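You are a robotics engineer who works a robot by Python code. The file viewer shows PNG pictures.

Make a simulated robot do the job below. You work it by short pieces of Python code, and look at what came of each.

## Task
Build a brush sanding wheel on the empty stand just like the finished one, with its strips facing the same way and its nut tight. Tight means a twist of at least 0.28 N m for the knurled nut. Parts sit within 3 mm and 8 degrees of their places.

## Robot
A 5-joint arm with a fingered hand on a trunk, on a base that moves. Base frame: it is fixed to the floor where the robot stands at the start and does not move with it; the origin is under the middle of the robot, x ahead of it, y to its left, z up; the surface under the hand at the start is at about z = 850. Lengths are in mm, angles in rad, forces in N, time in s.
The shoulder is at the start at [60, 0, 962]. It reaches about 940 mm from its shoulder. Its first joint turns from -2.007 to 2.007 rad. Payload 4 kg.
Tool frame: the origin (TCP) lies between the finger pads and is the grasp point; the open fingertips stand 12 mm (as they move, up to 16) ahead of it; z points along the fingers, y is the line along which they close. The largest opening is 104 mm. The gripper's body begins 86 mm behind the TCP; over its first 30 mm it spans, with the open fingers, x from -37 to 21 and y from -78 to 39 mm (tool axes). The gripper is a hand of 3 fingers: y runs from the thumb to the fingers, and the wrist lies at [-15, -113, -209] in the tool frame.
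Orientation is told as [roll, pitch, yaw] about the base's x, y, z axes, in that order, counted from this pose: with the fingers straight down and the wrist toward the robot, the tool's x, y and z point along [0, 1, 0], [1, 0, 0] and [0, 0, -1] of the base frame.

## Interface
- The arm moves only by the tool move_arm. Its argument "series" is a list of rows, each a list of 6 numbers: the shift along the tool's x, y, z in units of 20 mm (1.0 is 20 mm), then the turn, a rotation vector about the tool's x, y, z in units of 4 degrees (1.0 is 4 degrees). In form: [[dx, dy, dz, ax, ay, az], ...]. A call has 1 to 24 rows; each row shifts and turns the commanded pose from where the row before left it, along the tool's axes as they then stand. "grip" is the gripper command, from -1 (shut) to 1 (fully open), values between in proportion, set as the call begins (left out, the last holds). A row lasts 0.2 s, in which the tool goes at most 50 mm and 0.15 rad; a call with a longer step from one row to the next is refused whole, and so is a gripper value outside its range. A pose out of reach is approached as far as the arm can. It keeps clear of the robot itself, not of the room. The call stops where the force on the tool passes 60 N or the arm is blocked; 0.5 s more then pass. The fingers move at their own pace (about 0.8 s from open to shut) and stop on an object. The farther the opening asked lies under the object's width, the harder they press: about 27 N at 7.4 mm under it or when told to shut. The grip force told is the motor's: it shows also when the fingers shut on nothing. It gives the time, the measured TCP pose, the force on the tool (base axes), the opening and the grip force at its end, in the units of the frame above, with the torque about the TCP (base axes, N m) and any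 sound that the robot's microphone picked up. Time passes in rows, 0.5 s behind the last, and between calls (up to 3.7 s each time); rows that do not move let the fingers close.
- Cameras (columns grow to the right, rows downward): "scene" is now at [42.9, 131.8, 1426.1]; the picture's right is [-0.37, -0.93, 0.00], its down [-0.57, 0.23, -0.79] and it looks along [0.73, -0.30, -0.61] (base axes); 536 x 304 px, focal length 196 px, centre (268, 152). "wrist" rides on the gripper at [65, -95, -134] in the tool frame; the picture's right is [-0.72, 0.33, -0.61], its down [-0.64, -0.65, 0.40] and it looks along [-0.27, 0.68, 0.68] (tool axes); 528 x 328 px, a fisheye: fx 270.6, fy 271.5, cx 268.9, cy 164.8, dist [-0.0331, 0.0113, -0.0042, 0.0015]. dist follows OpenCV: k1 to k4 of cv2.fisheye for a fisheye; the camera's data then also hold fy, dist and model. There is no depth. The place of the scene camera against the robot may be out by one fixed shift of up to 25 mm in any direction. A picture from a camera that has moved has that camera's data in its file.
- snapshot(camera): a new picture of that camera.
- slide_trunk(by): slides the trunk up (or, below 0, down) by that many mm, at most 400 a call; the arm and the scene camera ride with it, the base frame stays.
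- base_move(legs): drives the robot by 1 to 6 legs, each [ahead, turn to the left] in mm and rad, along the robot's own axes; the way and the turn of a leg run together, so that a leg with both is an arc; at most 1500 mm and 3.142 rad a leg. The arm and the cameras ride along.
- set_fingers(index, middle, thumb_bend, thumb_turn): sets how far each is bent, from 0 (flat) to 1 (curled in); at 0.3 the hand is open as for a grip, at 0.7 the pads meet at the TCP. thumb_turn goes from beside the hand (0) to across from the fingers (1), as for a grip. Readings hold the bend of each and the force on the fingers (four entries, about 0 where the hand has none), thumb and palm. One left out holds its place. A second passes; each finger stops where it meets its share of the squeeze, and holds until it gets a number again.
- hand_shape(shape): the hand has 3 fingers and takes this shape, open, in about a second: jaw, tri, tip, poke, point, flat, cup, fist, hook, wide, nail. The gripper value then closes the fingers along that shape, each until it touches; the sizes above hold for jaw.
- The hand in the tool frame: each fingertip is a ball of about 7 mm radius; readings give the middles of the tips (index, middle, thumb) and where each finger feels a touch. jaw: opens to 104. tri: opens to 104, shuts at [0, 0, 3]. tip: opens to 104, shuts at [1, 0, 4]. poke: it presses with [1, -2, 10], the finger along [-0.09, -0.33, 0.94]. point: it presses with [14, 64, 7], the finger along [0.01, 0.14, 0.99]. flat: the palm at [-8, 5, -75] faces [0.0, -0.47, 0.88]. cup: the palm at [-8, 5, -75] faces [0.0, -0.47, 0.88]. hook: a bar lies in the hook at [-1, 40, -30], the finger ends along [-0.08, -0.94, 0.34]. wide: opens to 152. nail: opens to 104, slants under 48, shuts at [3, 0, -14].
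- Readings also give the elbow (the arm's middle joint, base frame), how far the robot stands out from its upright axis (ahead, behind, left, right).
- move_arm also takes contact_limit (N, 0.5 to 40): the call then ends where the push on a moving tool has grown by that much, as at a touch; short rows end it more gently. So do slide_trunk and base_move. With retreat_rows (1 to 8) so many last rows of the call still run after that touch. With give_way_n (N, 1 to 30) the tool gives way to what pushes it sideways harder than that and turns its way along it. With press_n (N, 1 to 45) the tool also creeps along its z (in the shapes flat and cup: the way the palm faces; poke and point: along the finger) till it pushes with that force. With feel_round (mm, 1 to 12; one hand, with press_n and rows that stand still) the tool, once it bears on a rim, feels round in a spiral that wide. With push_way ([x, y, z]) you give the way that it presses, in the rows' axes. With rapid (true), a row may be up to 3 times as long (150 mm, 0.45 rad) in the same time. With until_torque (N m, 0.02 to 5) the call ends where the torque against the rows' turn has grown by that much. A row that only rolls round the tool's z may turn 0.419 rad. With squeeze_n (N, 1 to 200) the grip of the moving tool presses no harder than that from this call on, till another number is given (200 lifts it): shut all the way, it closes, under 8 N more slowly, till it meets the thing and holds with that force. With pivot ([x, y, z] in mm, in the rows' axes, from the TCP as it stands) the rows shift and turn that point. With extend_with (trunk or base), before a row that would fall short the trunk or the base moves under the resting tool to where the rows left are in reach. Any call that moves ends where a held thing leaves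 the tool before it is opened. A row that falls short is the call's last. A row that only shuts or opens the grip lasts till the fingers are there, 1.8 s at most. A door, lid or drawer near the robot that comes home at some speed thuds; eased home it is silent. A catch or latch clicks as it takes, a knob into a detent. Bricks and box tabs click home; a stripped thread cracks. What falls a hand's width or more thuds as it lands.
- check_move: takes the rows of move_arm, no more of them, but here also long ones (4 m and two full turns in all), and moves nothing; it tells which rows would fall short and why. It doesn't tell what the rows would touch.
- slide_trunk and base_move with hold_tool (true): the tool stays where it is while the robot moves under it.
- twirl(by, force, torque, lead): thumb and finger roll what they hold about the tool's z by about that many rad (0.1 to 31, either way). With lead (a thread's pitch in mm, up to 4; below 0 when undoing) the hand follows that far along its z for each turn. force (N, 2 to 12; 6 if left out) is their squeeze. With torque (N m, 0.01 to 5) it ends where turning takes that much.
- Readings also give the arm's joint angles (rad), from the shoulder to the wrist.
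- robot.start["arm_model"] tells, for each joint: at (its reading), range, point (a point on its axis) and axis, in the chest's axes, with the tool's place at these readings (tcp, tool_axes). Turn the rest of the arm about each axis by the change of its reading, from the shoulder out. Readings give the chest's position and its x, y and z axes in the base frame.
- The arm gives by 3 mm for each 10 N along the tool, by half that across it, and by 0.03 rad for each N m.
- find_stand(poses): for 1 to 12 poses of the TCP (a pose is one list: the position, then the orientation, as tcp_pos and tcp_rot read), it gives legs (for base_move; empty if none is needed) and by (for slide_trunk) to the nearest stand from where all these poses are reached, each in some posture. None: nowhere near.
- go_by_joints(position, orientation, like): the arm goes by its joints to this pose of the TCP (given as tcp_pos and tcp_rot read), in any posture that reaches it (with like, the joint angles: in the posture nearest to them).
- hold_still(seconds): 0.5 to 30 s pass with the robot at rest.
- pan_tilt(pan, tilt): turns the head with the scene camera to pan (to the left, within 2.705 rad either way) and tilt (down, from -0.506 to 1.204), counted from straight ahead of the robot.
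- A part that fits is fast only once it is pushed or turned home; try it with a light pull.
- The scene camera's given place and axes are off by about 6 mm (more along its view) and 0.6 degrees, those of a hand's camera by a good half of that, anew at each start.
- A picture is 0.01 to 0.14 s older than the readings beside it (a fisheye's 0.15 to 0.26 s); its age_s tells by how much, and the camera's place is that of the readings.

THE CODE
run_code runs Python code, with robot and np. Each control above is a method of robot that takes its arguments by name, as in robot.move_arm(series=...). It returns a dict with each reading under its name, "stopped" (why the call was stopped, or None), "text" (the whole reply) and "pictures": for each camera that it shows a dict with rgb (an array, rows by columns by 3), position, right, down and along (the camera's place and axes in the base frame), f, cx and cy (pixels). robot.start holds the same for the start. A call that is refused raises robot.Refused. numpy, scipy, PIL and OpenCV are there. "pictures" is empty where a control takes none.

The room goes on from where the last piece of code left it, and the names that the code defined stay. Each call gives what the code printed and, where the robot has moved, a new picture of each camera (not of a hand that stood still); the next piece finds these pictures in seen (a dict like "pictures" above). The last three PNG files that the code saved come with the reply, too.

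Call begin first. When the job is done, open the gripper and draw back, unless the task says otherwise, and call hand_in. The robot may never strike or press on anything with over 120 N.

Request:
begin()

```text
The code runs in /workdir/runs/start0.
time_s: 0.0
tcp_pos: [565.9, 366.4, 1018.8]
tcp_rot: [0.0, 0.001, 0.602]
contact_force: [-0.7, -0.5, -0.2]
moment: [0.0, 0.07, -0.01]
gripper_width: 103.5
gripper_force: 0.0
shape: jaw
bend: [0.3, 0.3, 0.3, 0.97]
finger forces: [0.0, 0.0, 0.1, 0.0, 0.0, 0.0]
fingertips: [[7.0, 57.7, 2.6], [-10.6, 59.0, 3.8], [0.8, -58.8, 1.4]]
joint angles: [-0.604, 0.363, 0.0, 1.419, 0.0, 0.714, 0.003]
elbow: [187.3, 88.8, 1267.2]
trunk travel left (down, up): [-475.0, 515.0]
robot x, y, heading: [0.3, -1.0, 0.002]
stands out: [638.0, 286.0, 415.0, 326.0]
chest position: [0.6, 0.2, 963.4]
chest axes: [[1.0, 0.0, 0.0], [0.0, 1.0, -0.0002], [0.0, 0.0002, 1.0]]
head pan, tilt: [-0.382, 0.66]
at 0 s; pictures: scene, wrist
```

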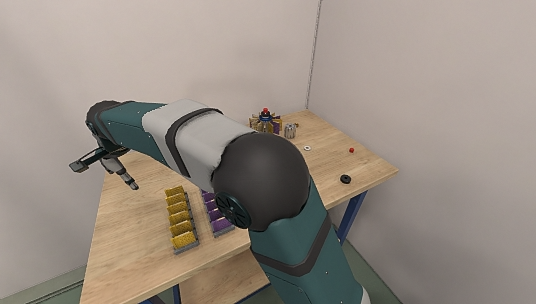

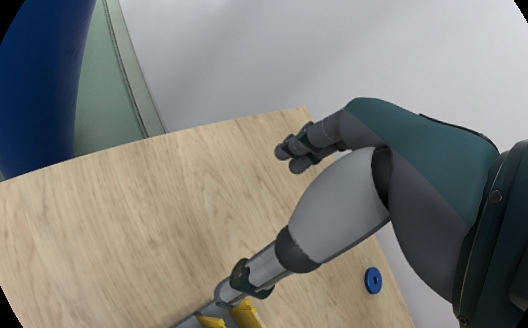

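```python
import json, os
from PIL import Image
s=robot.start
for k,v in s.items():
    if k not in('pictures',): print(k, v)
for c,p in s['pictures'].items():
    print(c,{k:v for k,v in p.items() if k!='rgb'})
def up(rgb,name,box=None,k=3):
    im=Image.fromarray(np.asarray(rgb).astype(np.uint8))
    if box: im=im.crop(box)
    im=im.resize((int(im.width*k),int(im.height*k)),Image.LANCZOS); im.save(name); return im
up(s['pictures']['scene']['rgb'],'a.png',(130,80,420,290),5)
print(os.getcwd(), os.listdir('.'))
```

```text
stopped None
text time_s: 0.0
tcp_pos: [565.9, 366.4, 1018.8]
tcp_rot: [0.0, 0.001, 0.602]
contact_force: [-0.7, -0.5, -0.2]
moment: [0.0, 0.07, -0.01]
gripper_width: 103.5
gripper_force: 0.0
shape: jaw
bend: [0.3, 0.3, 0.3, 0.97]
finger forces: [0.0, 0.0, 0.1, 0.0, 0.0, 0.0]
fingertips: [[7.0, 57.7, 2.6], [-10.6, 59.0, 3.8], [0.8, -58.8, 1.4]]
joint angles: [-0.604, 0.363, 0.0, 1.419, 0.0, 0.714, 0.003]
elbow: [187.3, 88.8, 1267.2]
trunk travel left (down, up): [-475.0, 515.0]
robot x, y, heading: [0.3, -1.0, 0.002]
stands out: [638.0, 286.0, 415.0, 326.0]
chest position: [0.6, 0.2, 963.4]
chest axes: [[1.0, 0.0, 0.0], [0.0, 1.0, -0.0002], [0.0, 0.0002, 1.0]]
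head pan, tilt: [-0.382, 0.66]
time_s 0.0
tcp_pos [565.9, 366.4, 1018.8]
tcp_rot [0.0, 0.001, 0.602]
contact_force [-0.7, -0.5, -0.2]
moment [0.0, 0.07, -0.01]
gripper_width 103.5
gripper_force 0.0
shape jaw
bend [0.3, 0.3, 0.3, 0.97]
finger forces [0.0, 0.0, 0.1, 0.0, 0.0, 0.0]
fingertips [[7.0, 57.7, 2.6], [-10.6, 59.0, 3.8], [0.8, -58.8, 1.4]]
joint angles [-0.604, 0.363, 0.0, 1.419, 0.0, 0.714, 0.003]
elbow [187.3, 88.8, 1267.2]
trunk travel left (down, up) [-475.0, 515.0]
robot x, y, heading [0.3, -1.0, 0.002]
stands out [638.0, 286.0, 415.0, 326.0]
chest position [0.6, 0.2, 963.4]
chest axes [[1.0, 0.0, 0.0], [0.0, 1.0, -0.0002], [0.0, 0.0002, 1.0]]
head pan, tilt [-0.382, 0.66]
arm_model {'at': [-0.60371, 0.36216, 0.0, 1.41878, 0.0, 0.71471, 0.00314], 'range': [[-1.95477, 1.95477], [-0.31416, 2.70526], [0.0, 0.0], [0.03491, 2.56563], [0.0, 0.0], [-2.00713, 2.00713], [-3.00197, 3.00197]], 'point': [[60.0, -0.1, -99.9], [60.0, -0.2, 0.1], [89.7, 20.3, 95.3], [187.7, 87.9, 304.2], [285.5, 155.3, 317.1], [479.6, 289.3, 266.8], [514.3, 313.2, 210.9]], 'axis': [[0.0, 0.0002, -1.0], [-0.5678, 0.8232, 0.0001], [0.0, 0.0, 0.0], [-0.5678, 0.8232, 0.0001], [0.0, 0.0, 0.0], [-0.5678, 0.8232, 0.0001], [0.4955, 0.3419, -0.7985]], 'slides': [False, False, False, False, False, False, False], 'tcp': [564.5, 366.3, 57.6], 'tool_axes': [[-0.5657, 0.8246, 0.002], [0.8246, 0.5657, 0.0002], [-0.0009, 0.0018, -1.0]]}
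scene {'position': array([  42.9,  131.8, 1426.1]), 'right': array([-3.731e-01, -9.278e-01,  2.000e-04]), 'down': array([-0.5681,  0.2283, -0.7907]), 'along': array([ 0.7335, -0.2951, -0.6122]), 'f': 196.5, 'cx': 268.0, 'cy': 152.0, 'age_s': 0.045}
wrist {'position': array([ 449.5,  366.9, 1155.6]), 'right': array([ 0.6771, -0.4082,  0.6124]), 'down': array([-0.1758, -0.8976, -0.404 ]), 'along': array([ 0.7146,  0.1659, -0.6795]), 'f': 270.6, 'cx': 268.9, 'cy': 164.8, 'fy': 271.5, 'dist': array([-0.0331,  0.0113, -0.0042,  0.0015]), 'model': 'fisheye', 'age_s': 0.233}
/workdir/runs/start0 ['now.json', '.link', '.new', 'a.png', '.mark', '.shown', 'printed.txt', 'pics']
at 0 s; pictures: a.png
```

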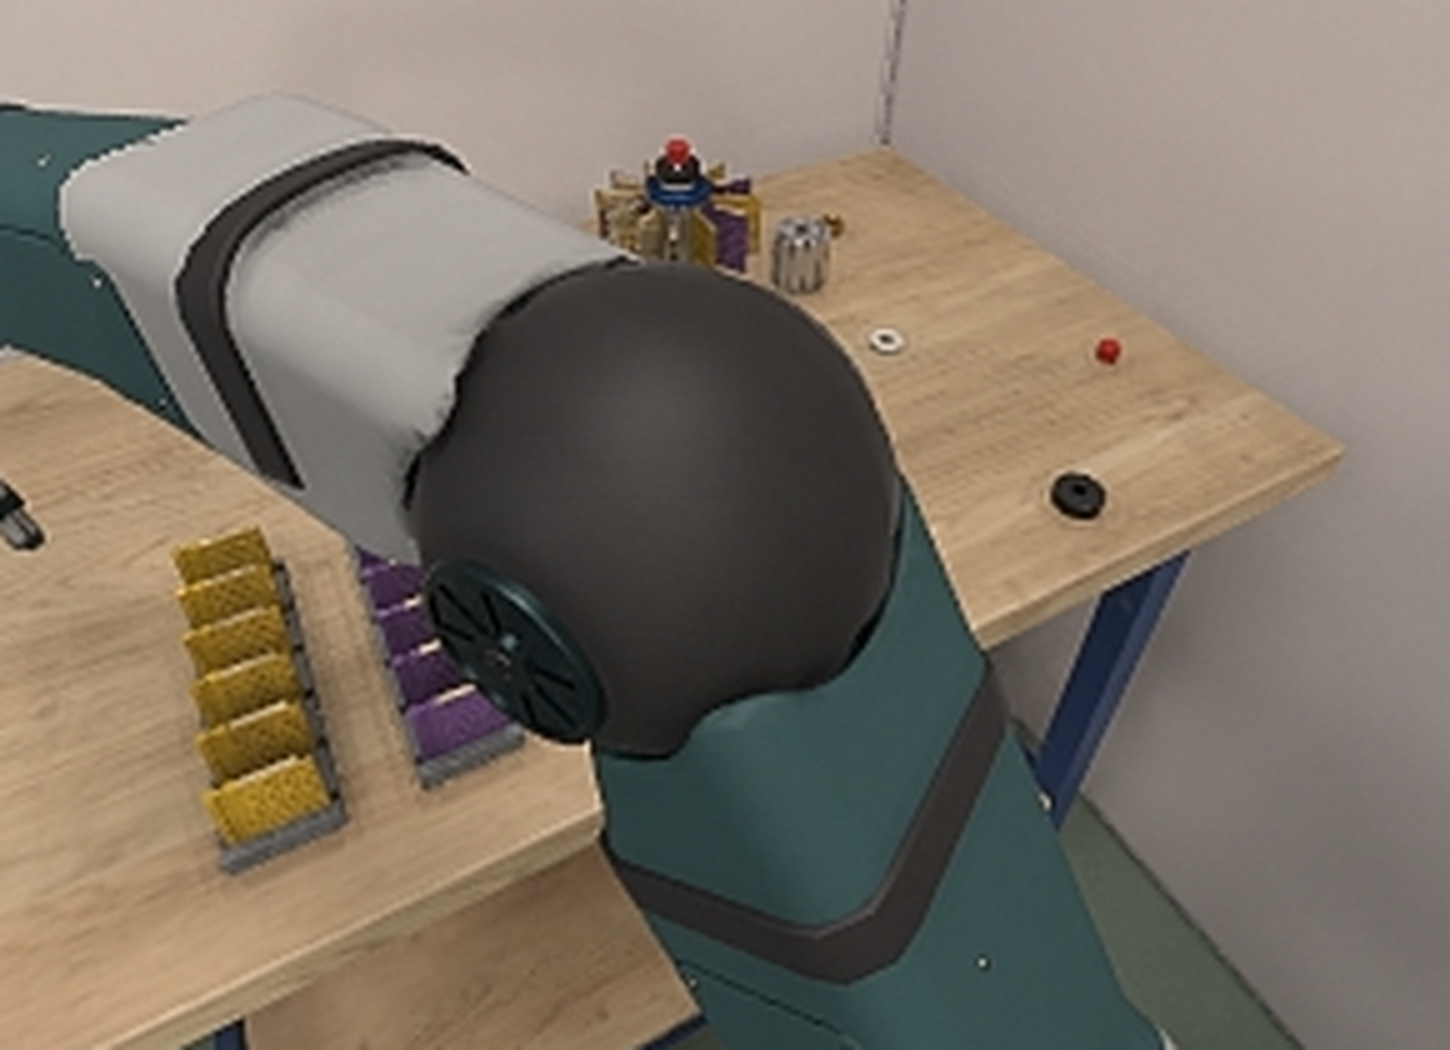

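```python
lib = r'''
import numpy as np, cv2, json, os, pickle
from PIL import Image, ImageDraw
from scipy.spatial.transform import Rotation as Rot
from scipy.optimize import least_squares
np.set_printoptions(precision=3, suppress=True, linewidth=160)
R0=np.array([[0,1,0],[1,0,0],[0,0,-1.]]).T
def rpy2R(r): return Rot.from_euler('xyz',r).as_matrix()@R0
def R2rpy(R): return Rot.from_matrix(R@R0.T).as_euler('xyz')
AM=robot.start['arm_model']
JI=[0,1,3,5,6]
q_at=np.array(AM['at'])[JI]; q_rng=np.array(AM['range'])[JI]
J_p=np.array(AM['point'])[JI]; J_a=np.array(AM['axis'])[JI]; J_a/=np.linalg.norm(J_a,axis=1)[:,None]
T_p=np.array(AM['tcp']); T_R=Rot.from_matrix(np.array(AM['tool_axes']).T).as_matrix()
def fk(q):
    p=T_p.copy(); R=T_R.copy()
    for i in range(4,-1,-1):
        Ri=Rot.from_rotvec(J_a[i]*(q[i]-q_at[i])).as_matrix()
        p=J_p[i]+Ri@(p-J_p[i]); R=Ri@R
    return p,R
def up(rgb,name,box=None,k=3):
    im=Image.fromarray(np.asarray(rgb).astype(np.uint8))
    if box: im=im.crop(box)
    im=im.resize((int(im.width*k),int(im.height*k)),Image.BICUBIC)
    if name: im.save(name)
    return im
def camR(c): return np.array([c['right'],c['down'],c['along']],float).T
def ray(c,uv):
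    uv=np.atleast_2d(np.array(uv,float))
    if c.get('model')=='fisheye':
        x=(uv[:,0]-c['cx'])/c['f']; y=(uv[:,1]-c['cy'])/c['fy']; td=np.hypot(x,y); t=td.copy(); k=c['dist']
        for _ in range(12): t=td/(1+k[0]*t**2+k[1]*t**4+k[2]*t**6+k[3]*t**8)
        s=np.sin(t)/np.maximum(td,1e-9); d=np.c_[x*s,y*s,np.cos(t)]
    else:
        d=np.c_[(uv[:,0]-c['cx'])/c['f'],(uv[:,1]-c['cy'])/c['f'],np.ones(len(uv))]; d/=np.linalg.norm(d,axis=1)[:,None]
    return d@camR(c).T
def proj(c,P):
    P=np.atleast_2d(np.array(P,float)); d=(P-c['position'])@camR(c)
    if c.get('model')=='fisheye':
        r=np.hypot(d[:,0],d[:,1]); t=np.arctan2(r,d[:,2]); k=c['dist']
        td=t*(1+k[0]*t**2+k[1]*t**4+k[2]*t**6+k[3]*t**8); s=td/np.maximum(r,1e-9)
        return np.c_[c['cx']+c['f']*d[:,0]*s,c['cy']+c['fy']*d[:,1]*s]
    return np.c_[c['cx']+c['f']*d[:,0]/d[:,2],c['cy']+c['f']*d[:,1]/d[:,2]]
def onz(c,uv,z):
    d=ray(c,uv); t=(z-c['position'][2])/d[:,2]; return c['position']+d*t[:,None]
def tri(obs):
    A=np.zeros((3,3)); b=np.zeros(3)
    for c,uv in obs:
        d=ray(c,uv)[0]; M=np.eye(3)-np.outer(d,d); A+=M; b+=M@c['position']
    P=np.linalg.solve(A,b)
    return P,[np.round(proj(c,P)[0]-uv,1) for c,uv in obs]
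'''
open('lib.py','w').write(lib); exec(lib)
print(fk(q_at))
print('roll axis in tool', T_R.T@J_a[4], 'wrist pt in tool', T_R.T@(J_p[3]-T_p), T_R.T@(J_p[4]-T_p))
sc=robot.start['pictures']['scene']
for n,uv in dict(red=(351.5,150.5),black=(345.5,179.5),white=(307,148),hub=(290,137),brass=(297,125),wheel=(265,137),y0=(186,250),y1=(176,195),p0=(224,233),corner=(398,170),corner2=(306,110),c3=(80,304)).items():
    print(n,onz(sc,uv,850))
wc=robot.start['pictures']['wrist']
print(onz(wc,(373,280),855),onz(wc,(305,108),850))
print([m for m in dir(robot) if not m.startswith('_')])
```

```text
(array([564.5, 366.3,  57.6]), array([[-0.566,  0.825, -0.001],
       [ 0.825,  0.566,  0.002],
       [ 0.002,  0.   , -1.   ]]))
roll axis in tool [0.    0.602 0.799] wrist pt in tool [ -15.049 -113.519 -209.257] [ -15.082  -71.398 -153.347]
red [[ 593.539 -525.114  850.   ]]
black [[ 446.886 -369.613  850.   ]]
white [[ 691.439 -335.883  850.   ]]
hub [[ 810.34  -302.926  850.   ]]
brass [[ 908.434 -398.388  850.   ]]
wheel [[ 859.859 -179.677  850.   ]]
y0 [[389.643 249.657 850.   ]]
y1 [[617.932 270.63  850.   ]]
p0 [[400.814 135.951 850.   ]]
corner [[ 408.698 -615.574  850.   ]]
corner2 [[1060.5  -548.51  850.  ]]
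c3 [[349.306 493.815 850.   ]]
[[908.848 145.098 855.   ]] [[956.198 548.257 850.   ]]
['Refused', 'start']
at 0 s; pictures: none, as the robot has not moved
```

```python
ims=[]
for pan,tilt in [(0.5,0.6),(1.4,0.6),(2.5,0.6),(-1.4,0.6)]:
    r=robot.pan_tilt(pan=pan,tilt=tilt)
    p=r['pictures'].get('scene') or robot.snapshot(camera='scene')['pictures']['scene']
    ims.append(p['rgb'])
W=np.vstack([np.hstack(ims[:2]),np.hstack(ims[2:])]); up(W,'a.png',None,1.5)
r=robot.pan_tilt(pan=-0.1,tilt=0.75)
print(r['text'])
```

```text
time_s: 10.4
tcp_pos: [565.9, 366.4, 1018.8]
tcp_rot: [0.0, 0.001, 0.602]
contact_force: [-0.1, 0.1, -0.9]
moment: [0.01, 0.01, -0.04]
gripper_width: 103.5
gripper_force: 0.1
shape: jaw
bend: [0.3, 0.3, 0.3, 0.97]
finger forces: [0.1, 0.0, 0.0, 0.0, 0.0, 0.1]
fingertips: [[7.0, 57.7, 2.6], [-10.6, 59.0, 3.8], [0.8, -58.8, 1.4]]
joint angles: [-0.604, 0.363, 0.0, 1.419, 0.0, 0.714, 0.003]
elbow: [187.3, 88.8, 1267.2]
trunk travel left (down, up): [-475.0, 515.0]
robot x, y, heading: [0.3, -1.0, 0.002]
stands out: [638.0, 286.0, 415.0, 326.0]
chest position: [0.6, 0.2, 963.4]
chest axes: [[1.0, 0.0, 0.0], [0.0, 1.0, -0.0002], [0.0, 0.0002, 1.0]]
head pan, tilt: [-0.099, 0.75]
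at 10 s; pictures: scene, wrist, a.png
```

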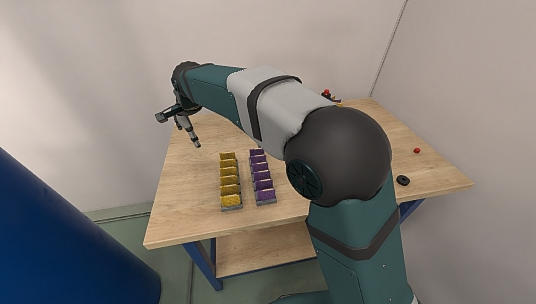

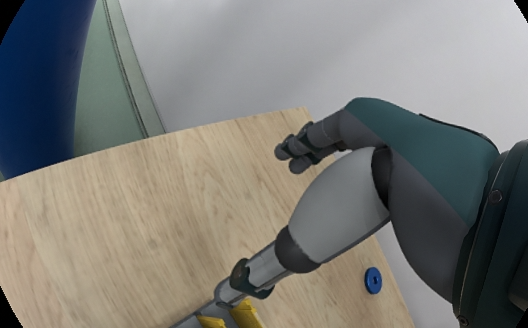

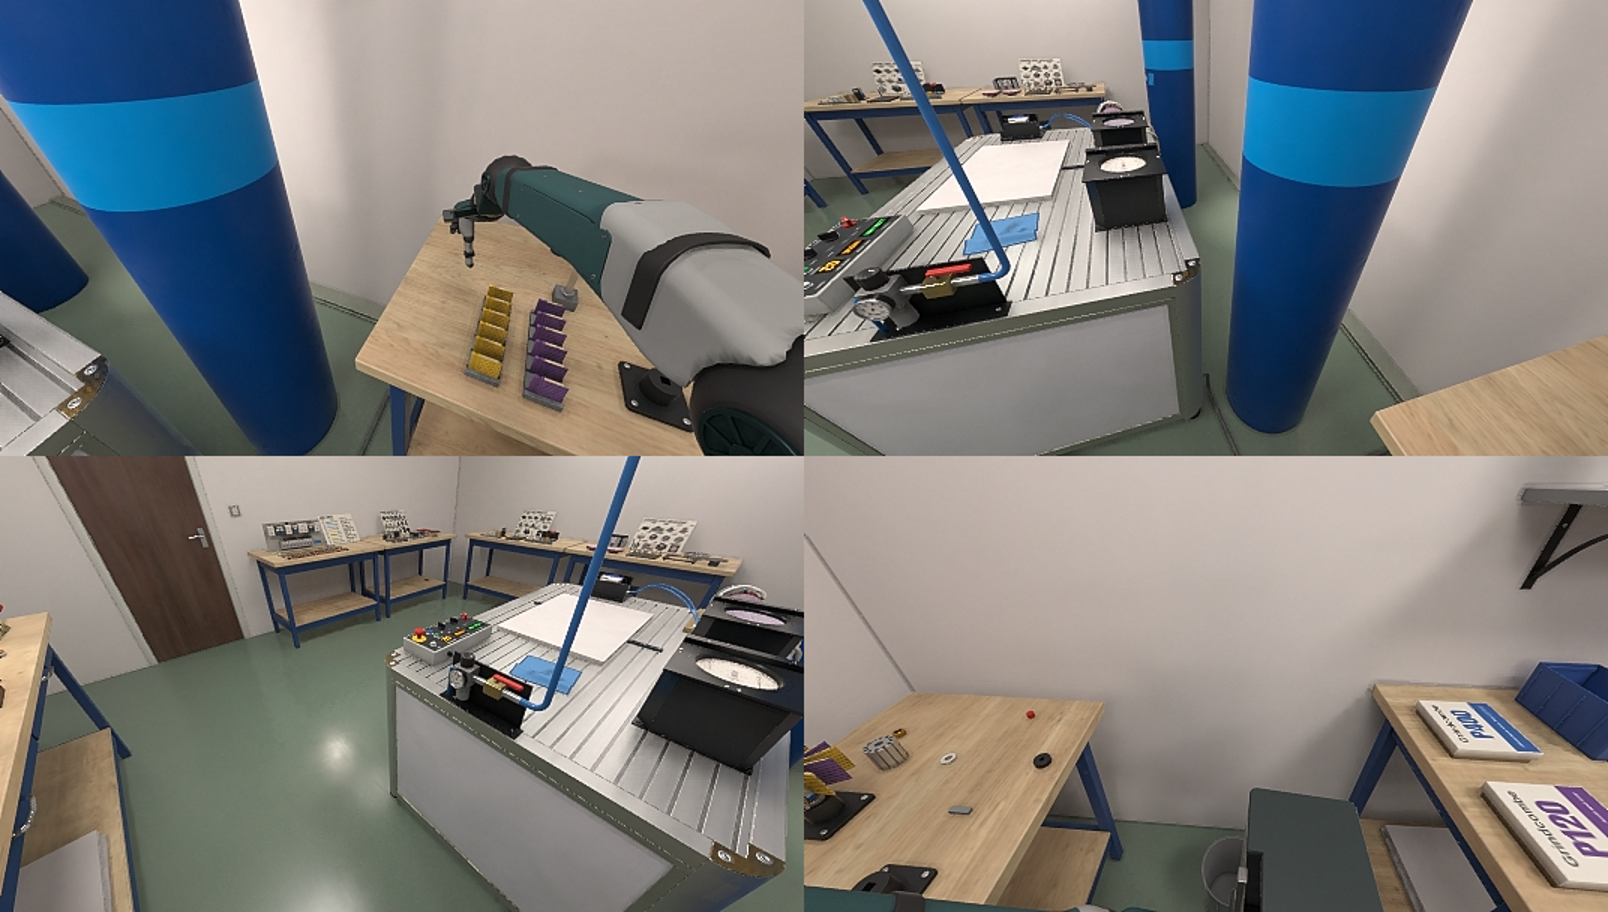

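```python
lib2 = r'''
LOG=[]
S={'r':robot.start}
def keep(r):
    if 'tcp_pos' in r: S['r']=r
    return r
def cur(r=None):
    r=r or S['r']; return np.array(r['tcp_pos'],float), rpy2R(r['tcp_rot'])
def curq(r=None):
    r=r or S['r']; return np.array(r['joint angles'])[JI]
def chest(r=None):
    r=r or S['r']; return np.array(r['chest position'],float), np.array(r['chest axes'],float).T
def FK(q,r=None):
    cp,cR=chest(r); p,R=fk(q); return cp+cR@p, cR@R
def IK(p,R=None,z=None,q0=None,w=300,r=None):
    q0=curq() if q0 is None else np.array(q0,float)
    def f(q):
        pp,RR=FK(q,r)
        e=Rot.from_matrix(RR@R.T).as_rotvec() if R is not None else RR[:,2]-np.array(z)/np.linalg.norm(z)
        return np.r_[pp-p,w*e]
    s=least_squares(f,np.clip(q0,q_rng[:,0]+1e-4,q_rng[:,1]-1e-4),bounds=(q_rng[:,0],q_rng[:,1]))
    return s.x,np.linalg.norm(s.fun)
def rows_from(poses):
    rows=[]
    for (p0,Ra),(p1,Rb) in zip(poses[:-1],poses[1:]):
        rows.append([float(x) for x in np.r_[Ra.T@(p1-p0)/20, Rot.from_matrix(Ra.T@Rb).as_rotvec()/np.radians(4)]])
    return rows
def brief(r):
    print('t',r.get('time_s'),'pos',r['tcp_pos'],'rot',r['tcp_rot'],'F',r['contact_force'],'M',r['moment'],'w',r['gripper_width'],'gf',r['gripper_force'],'stop',r['stopped'])
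def goq(q1,step=40,ang=0.12,**kw):
    q0=curq(); q1=np.array(q1,float)
    n=1
    while True:
        poses=[FK(q0+(q1-q0)*t) for t in np.linspace(0,1,n+1)]
        rows=np.array(rows_from(poses))
        if np.linalg.norm(rows[:,:3],axis=1).max()*20<=step and np.linalg.norm(rows[:,3:],axis=1).max()*np.radians(4)<=ang: break
        n+=1
    for i in range(0,n,24):
        r=keep(robot.move_arm(series=rows[i:i+24].tolist(),**kw))
        if r['stopped']: break
    brief(r); return r
PICS={}
def snap(cam='wrist',name=None):
    r=robot.snapshot(camera=cam); c=dict(r['pictures'][cam]); c['tcp']=cur(); c['q']=curq()
    if name:
        PICS[name]=c; pickle.dump(PICS,open('pics.pkl','wb'))
    return c
'''
open('lib2.py','w').write(lib2); exec(lib2)
keep(r)
q,e=IK(np.array([480,300,1130.]),z=[0,0,-1]); print(q,e)
r=goq(q); print(r['text'])
q,e=IK(np.array([450,0,1130.]),z=[0,0,-1]); print(q,e)
r=goq(q); print(curq())
c=snap('wrist','w1'); up(c['rgb'],'a.png',None,3)
```

```text
[-0.591  0.029  1.541  0.926  0.   ] 5.999999974608486e-06
t 11.6 pos [478.9, 300.4, 1128.1] rot [0.003, -0.001, 0.587] F [-0.4, 0.9, -0.5] M [-0.01, -0.01, -0.02] w 103.8 gf 0.2 stop None
time_s: 11.6
tcp_pos: [478.9, 300.4, 1128.1]
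tcp_rot: [0.003, -0.001, 0.587]
contact_force: [-0.4, 0.9, -0.5]
moment: [-0.01, -0.01, -0.02]
gripper_width: 103.8
gripper_force: 0.2
shape: jaw
bend: [0.3, 0.3, 0.3, 0.97]
finger forces: [0.0, 0.0, 0.1, 0.1, 0.1, 0.1]
fingertips: [[7.0, 57.7, 2.6], [-10.6, 59.0, 3.8], [0.8, -58.8, 1.4]]
joint angles: [-0.592, 0.024, 0.0, 1.546, 0.0, 0.925, 0.003]
elbow: [98.0, 24.1, 1300.7]
joints allow a turn about the tool's z of: [0.0, 0.0]
trunk travel left (down, up): [-475.0, 515.0]
robot x, y, heading: [0.3, -1.0, 0.002]
stands out: [553.0, 286.0, 348.0, 326.0]
chest position: [1.0, 0.4, 963.4]
chest axes: [[1.0, 0.0, -0.0005], [0.0, 1.0, -0.0004], [0.0005, 0.0004, 1.0]]
head pan, tilt: [-0.099, 0.75]
[ 0.039 -0.314  1.866  0.959 -0.002] 7.806283540861073
t 14.0 pos [456.9, -0.6, 1129.9] rot [-0.001, 0.014, -0.034] F [-0.3, -0.4, -0.6] M [0.0, 0.03, -0.04] w 103.8 gf 0.1 stop None
[ 0.037 -0.311  1.864  0.956 -0.003]
at 14 s; pictures: scene, wrist, a.png
```

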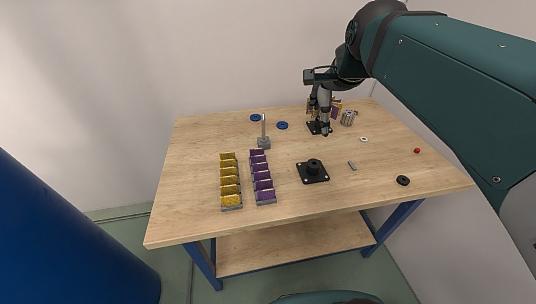

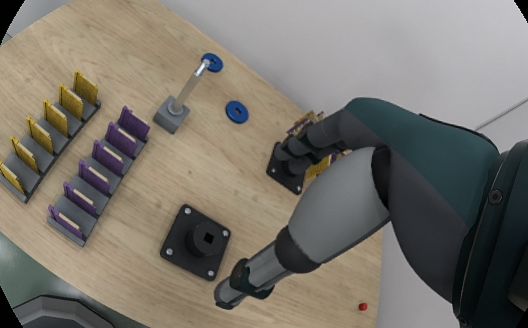

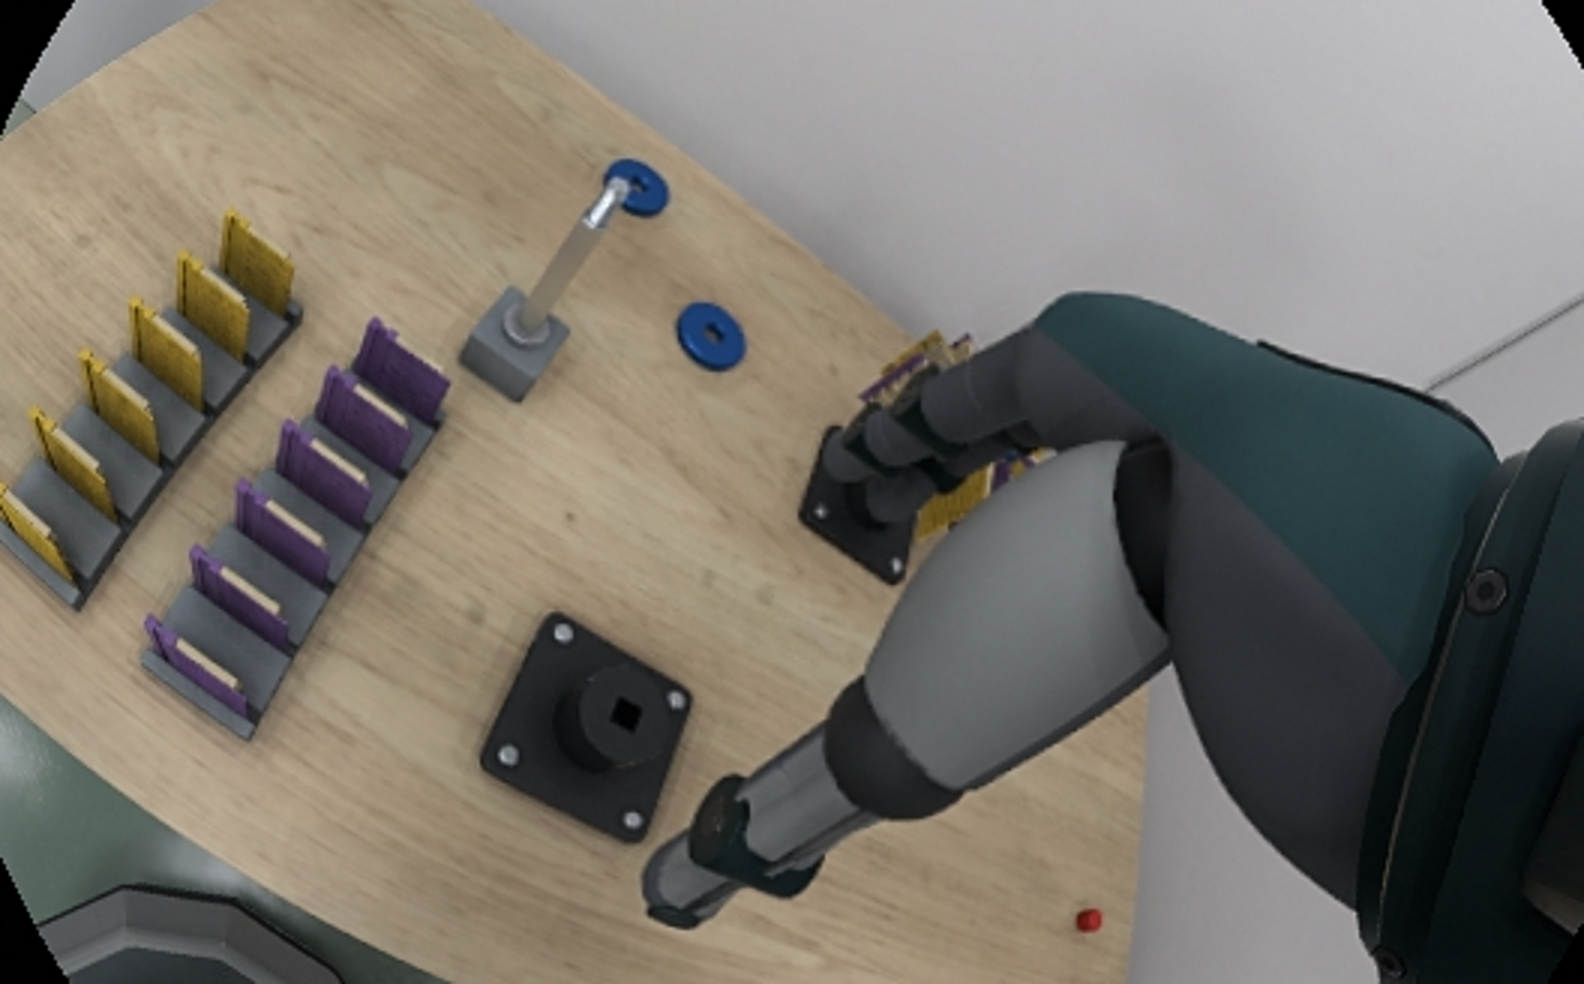

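```python
sc=snap('scene','s1'); up(sc['rgb'],'a.png',(200,85,440,225),6.5)
print({k:v for k,v in sc.items() if k in('position','right','down','along')})
for n,uv in dict(red=(417,151),black=(403,181),white=(363.5,139.5),hub=(347,125),key=(352,166),stand=(313,173),stand2=(319,128),holder=(264,146),b1=(255,117.5),b2=(282,125.5),y0=(232,207),y1=(228,163),p0=(266,201),p1=(257,158)).items():
    print(n,onz(sc,uv,850))
```

```text
{'position': array([  44.9,  162.4, 1416.2]), 'right': array([-0.1  , -0.995,  0.   ]), 'down': array([-0.679,  0.068, -0.731]), 'along': array([ 0.728, -0.073, -0.682])}
red [[ 592.03  -528.449  850.   ]]
black [[ 445.532 -372.581  850.   ]]
white [[ 688.415 -337.178  850.   ]]
hub [[ 805.018 -307.073  850.   ]]
key [[ 535.883 -218.103  850.   ]]
stand [[515.775 -56.189 850.   ]]
stand2 [[ 794.36  -161.817  850.   ]]
holder [[688.835 115.442 850.   ]]
b1 [[917.509 142.977 850.   ]]
b2 [[832.889  13.981 850.   ]]
y0 [[399.82  244.378 850.   ]]
y1 [[600.797 266.899 850.   ]]
p0 [[411.274 132.375 850.   ]]
p1 [[617.548 150.241 850.   ]]
at 14 s; pictures: a.png
```

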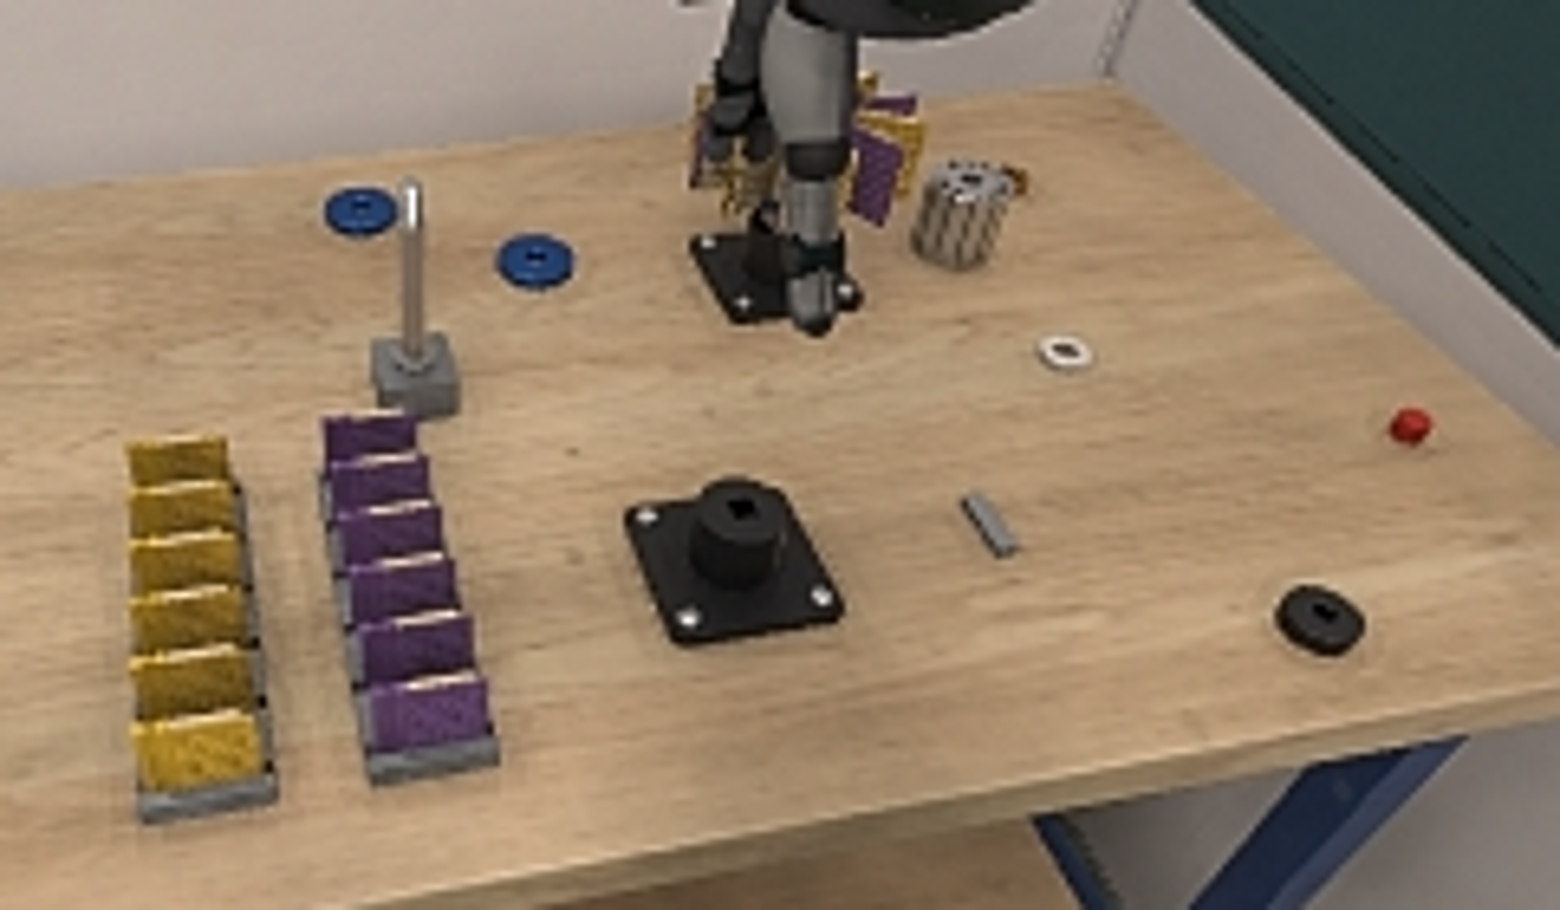

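```python
q,e=IK(np.array([640,-260,1090.]),z=[0,0,-1]); print(q,e)
r=goq(q)
robot.hold_still(seconds=0.5)
c=snap('wrist','w2'); up(c['rgb'],'a.png',None,3)
```

```text
[ 0.445  0.401  1.169  0.926 -0.   ] 2.908186612224936e-13
t 16.3 pos [640.1, -259.6, 1089.0] rot [-0.003, 0.004, -0.441] F [0.1, 0.4, 0.1] M [0.0, 0.01, 0.0] w 103.8 gf 0.0 stop None
at 17 s; pictures: scene, wrist, a.png
```

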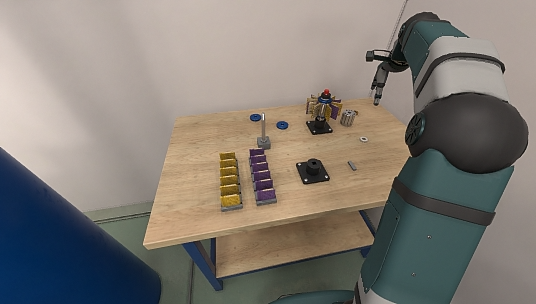

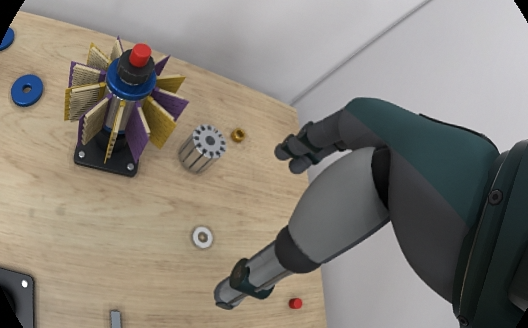

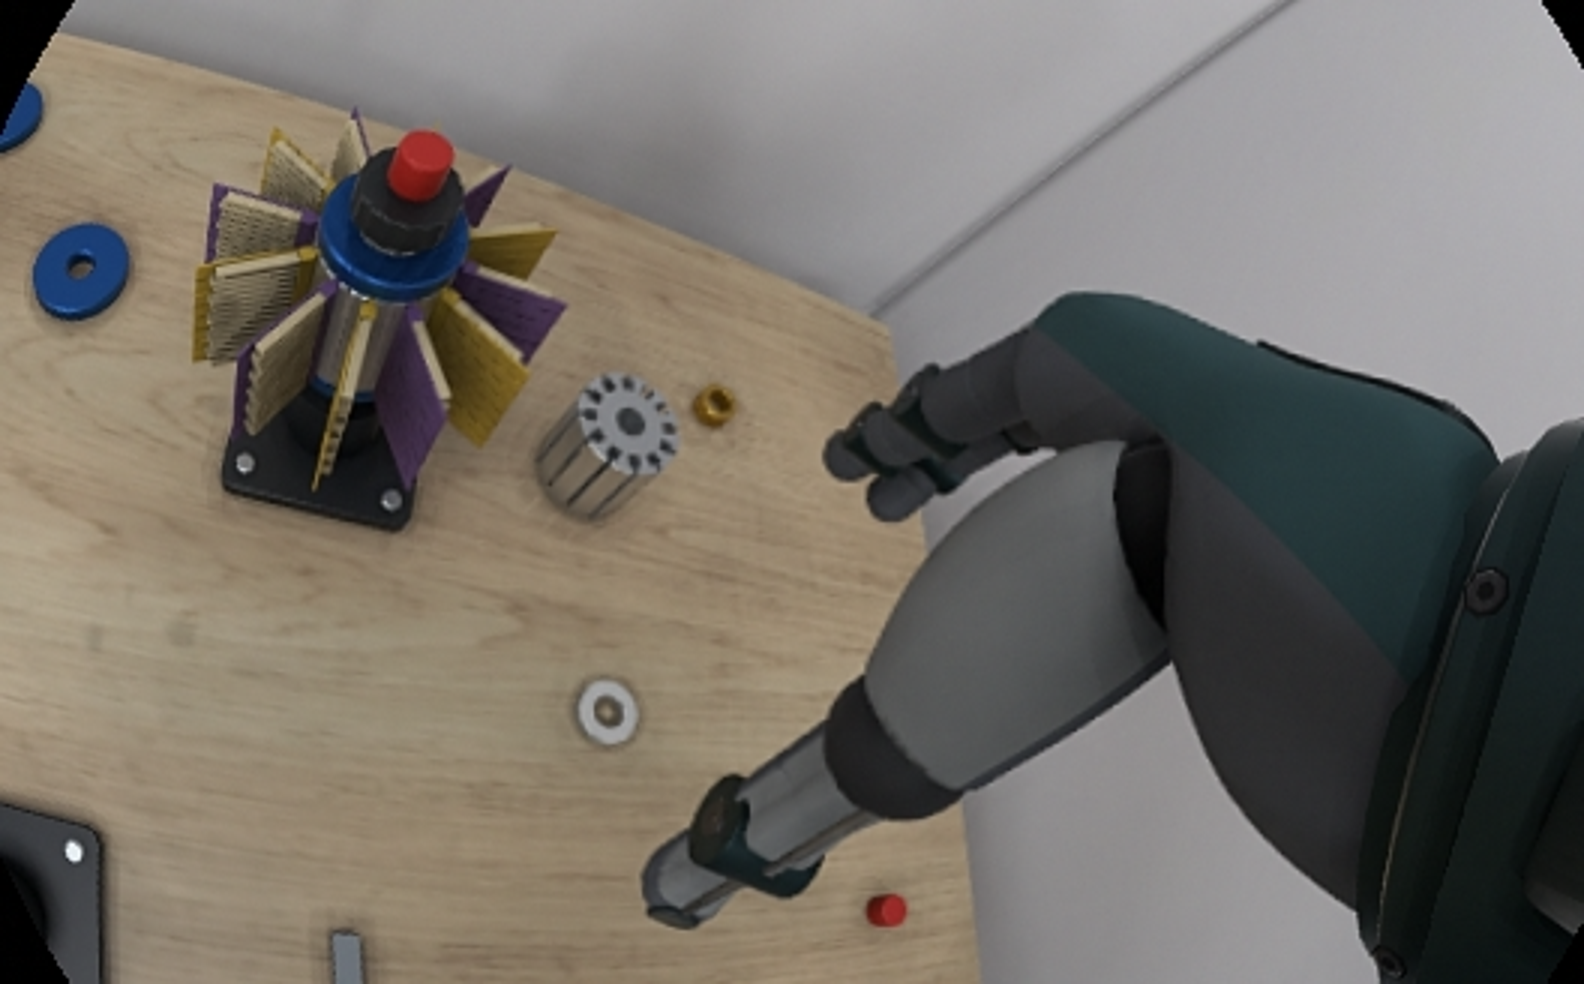

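```python
w2=PICS['w2']; s1=PICS['s1']
sc=snap('scene','s2')
up(sc['rgb'],'b.png',(295,80,375,145),14)
print(tri([(w2,(425/3,150/3)),(sc,(326.5,91))]))
print(onz(w2,[(245/3,462/3),(392/3,499/3),(607/3,712/3),(714/3,406/3),(81/3,266/3),(886/3,912/3)],856))
q,e=IK(np.array([690,-220,1090.]),z=[0,0,-1]); print(q,e)
r=goq(q)
robot.hold_still(seconds=0.5)
c=snap('wrist','w3'); up(c['rgb'],'a.png',(0,0,330,328),4)
```

```text
(array([ 776.896, -150.937, 1050.771]), [array([0.2, 1.3]), array([-0.2, -0.3])])
[[ 751.933 -115.47   856.   ]
 [ 759.061 -193.799  856.   ]
 [ 680.646 -322.644  856.   ]
 [ 891.172 -376.141  856.   ]
 [ 821.854   21.293  856.   ]
 [ 582.188 -509.242  856.   ]]
[0.359 0.522 0.984 0.99  0.   ] 5.999999963540454e-06
t 17.6 pos [688.7, -222.7, 1089.2] rot [0.002, 0.001, -0.364] F [-0.3, 0.0, 0.6] M [0.01, -0.03, 0.01] w 103.8 gf 0.1 stop None
at 18 s; pictures: scene, wrist, b.png, a.png
```

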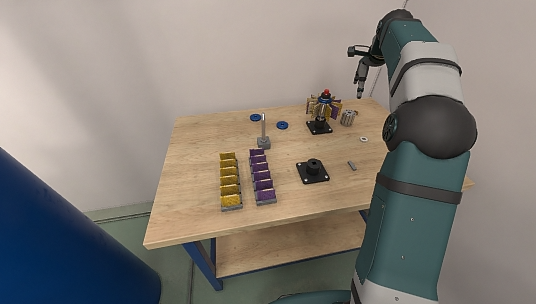

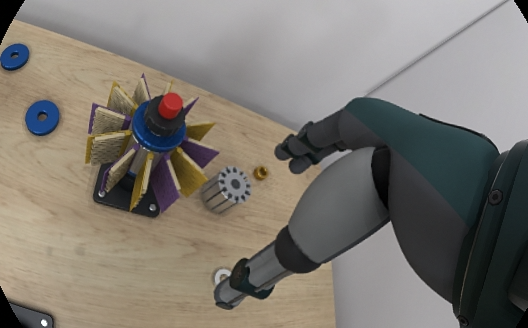

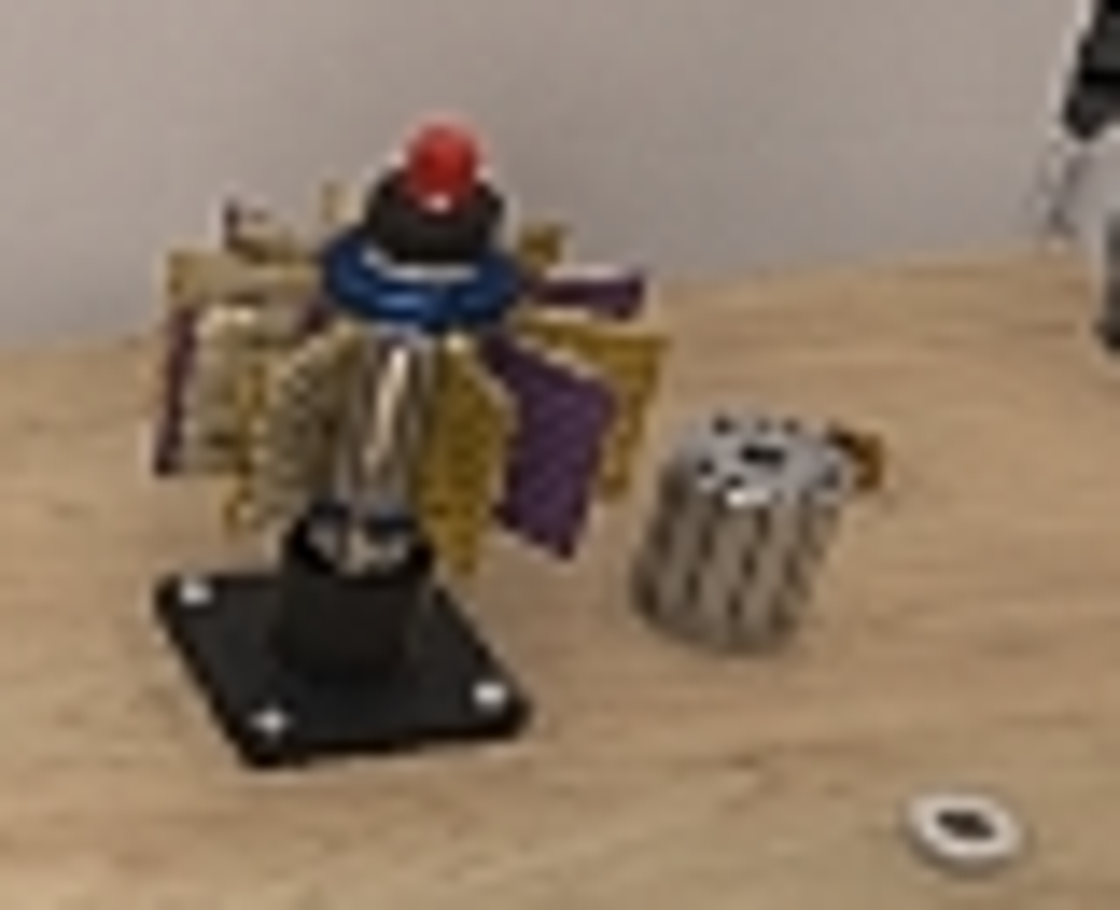

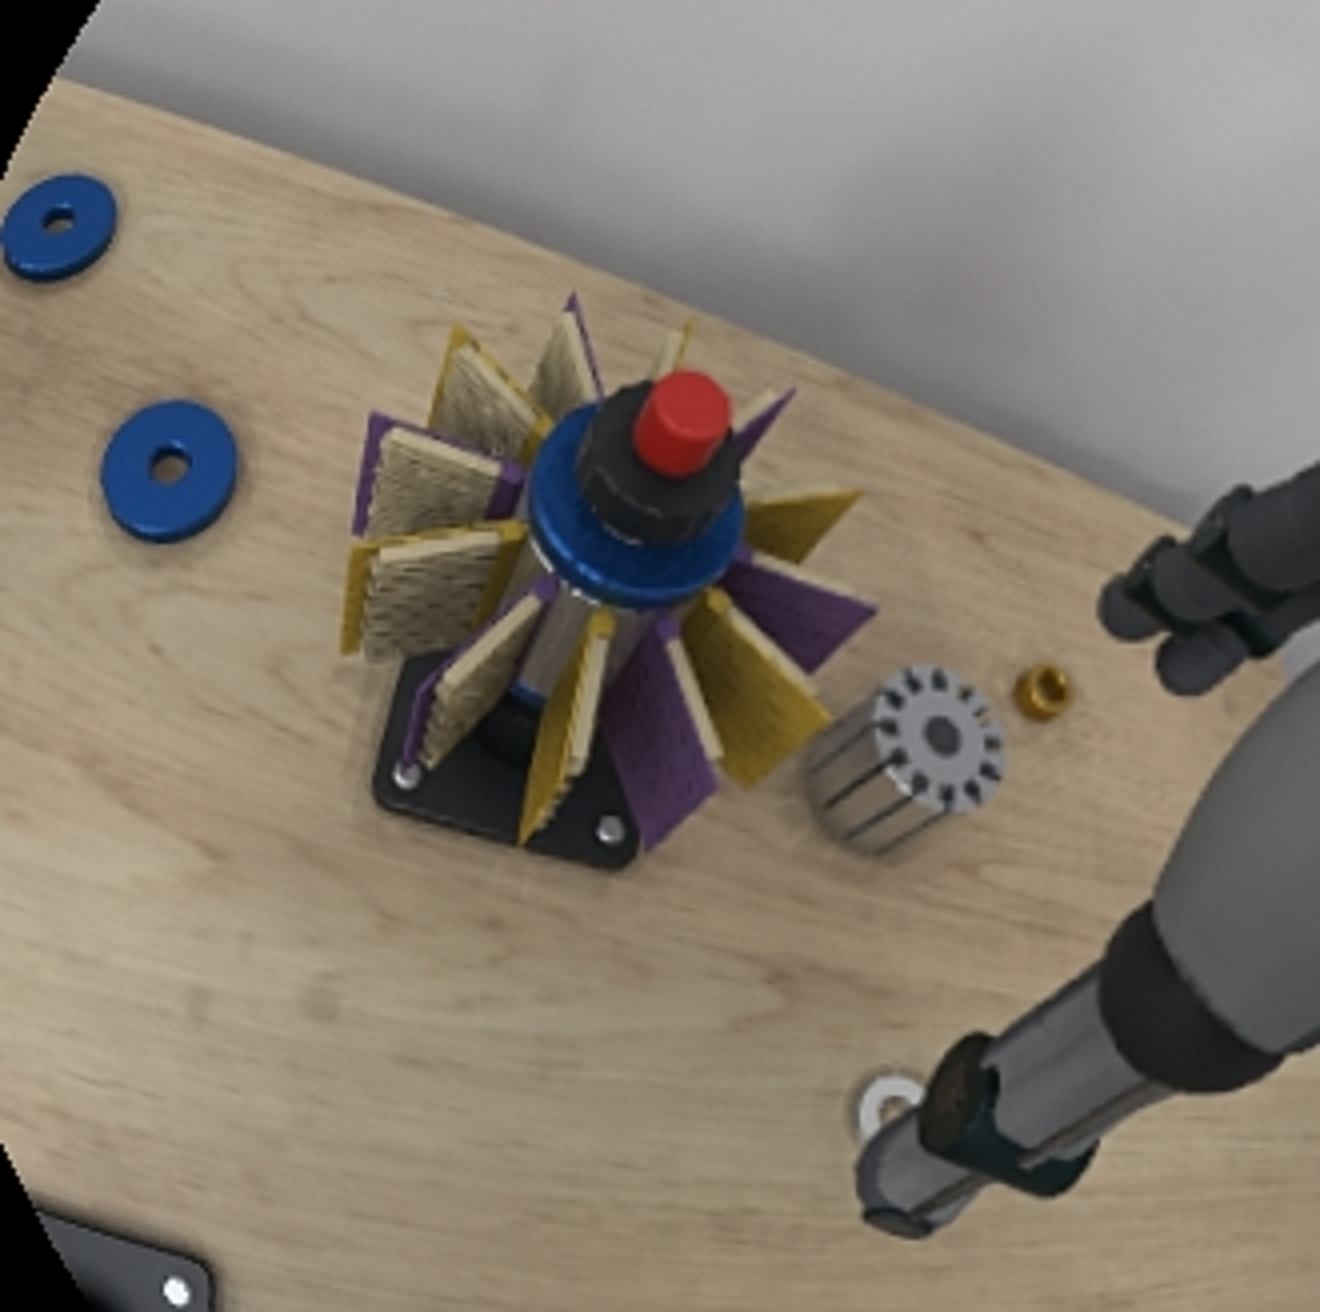

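```python
def tz(p,t):
    cp,cR=chest(); a=np.arctan2(p[1]-cp[1],p[0]-cp[0]-60*cR[0,0])
    return np.array([np.sin(t)*np.cos(a),np.sin(t)*np.sin(a),-np.cos(t)])
def pose_pt(p,t=0,roll=0):
    # 5-dof solution: position, pitch of the hand t (0 = fingers down at roll 0), roll joint
    p=np.array(p,float); q0=curq()
    def f(q):
        qq=np.r_[q,roll]; return np.r_[FK(qq)[0]-p, 300*(q[1]+q[2]+q[3]-(q_at[1]+q_at[2]+q_at[3])+t)]
    s=least_squares(f,np.clip(q0[:4],q_rng[:4,0]+1e-4,q_rng[:4,1]-1e-4),bounds=(q_rng[:4,0],q_rng[:4,1]))
    return np.r_[s.x,roll],np.linalg.norm(s.fun)
q,e=pose_pt([630,-215,1090],0); r=goq(q)
q,e=pose_pt([630,-215,1010],0.75); print(q,e,FK(q))
r=goq(q)
robot.hold_still(seconds=0.5)
c=snap('wrist','w4'); up(c['rgb'],'a.png',(0,0,330,328),4)
```

```text
t 18.9 pos [629.3, -215.8, 1085.8] rot [0.001, -0.001, -0.383] F [-0.6, -0.2, -0.4] M [0.0, 0.02, 0.02] w 103.8 gf 0.0 stop None
[ 0.386  0.162  2.131 -0.548  0.   ] 2.1457920056692358e-13 (array([ 630., -215., 1010.]), array([[ 0.376,  0.678,  0.631],
       [ 0.927, -0.275, -0.256],
       [ 0.   ,  0.682, -0.732]]))
t 20.7 pos [629.0, -215.0, 1009.6] rot [0.001, -0.753, -0.386] F [0.5, 0.0, -0.2] M [0.01, 0.01, 0.02] w 103.8 gf 0.0 stop None
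at 21 s; pictures: scene, wrist, a.png
```

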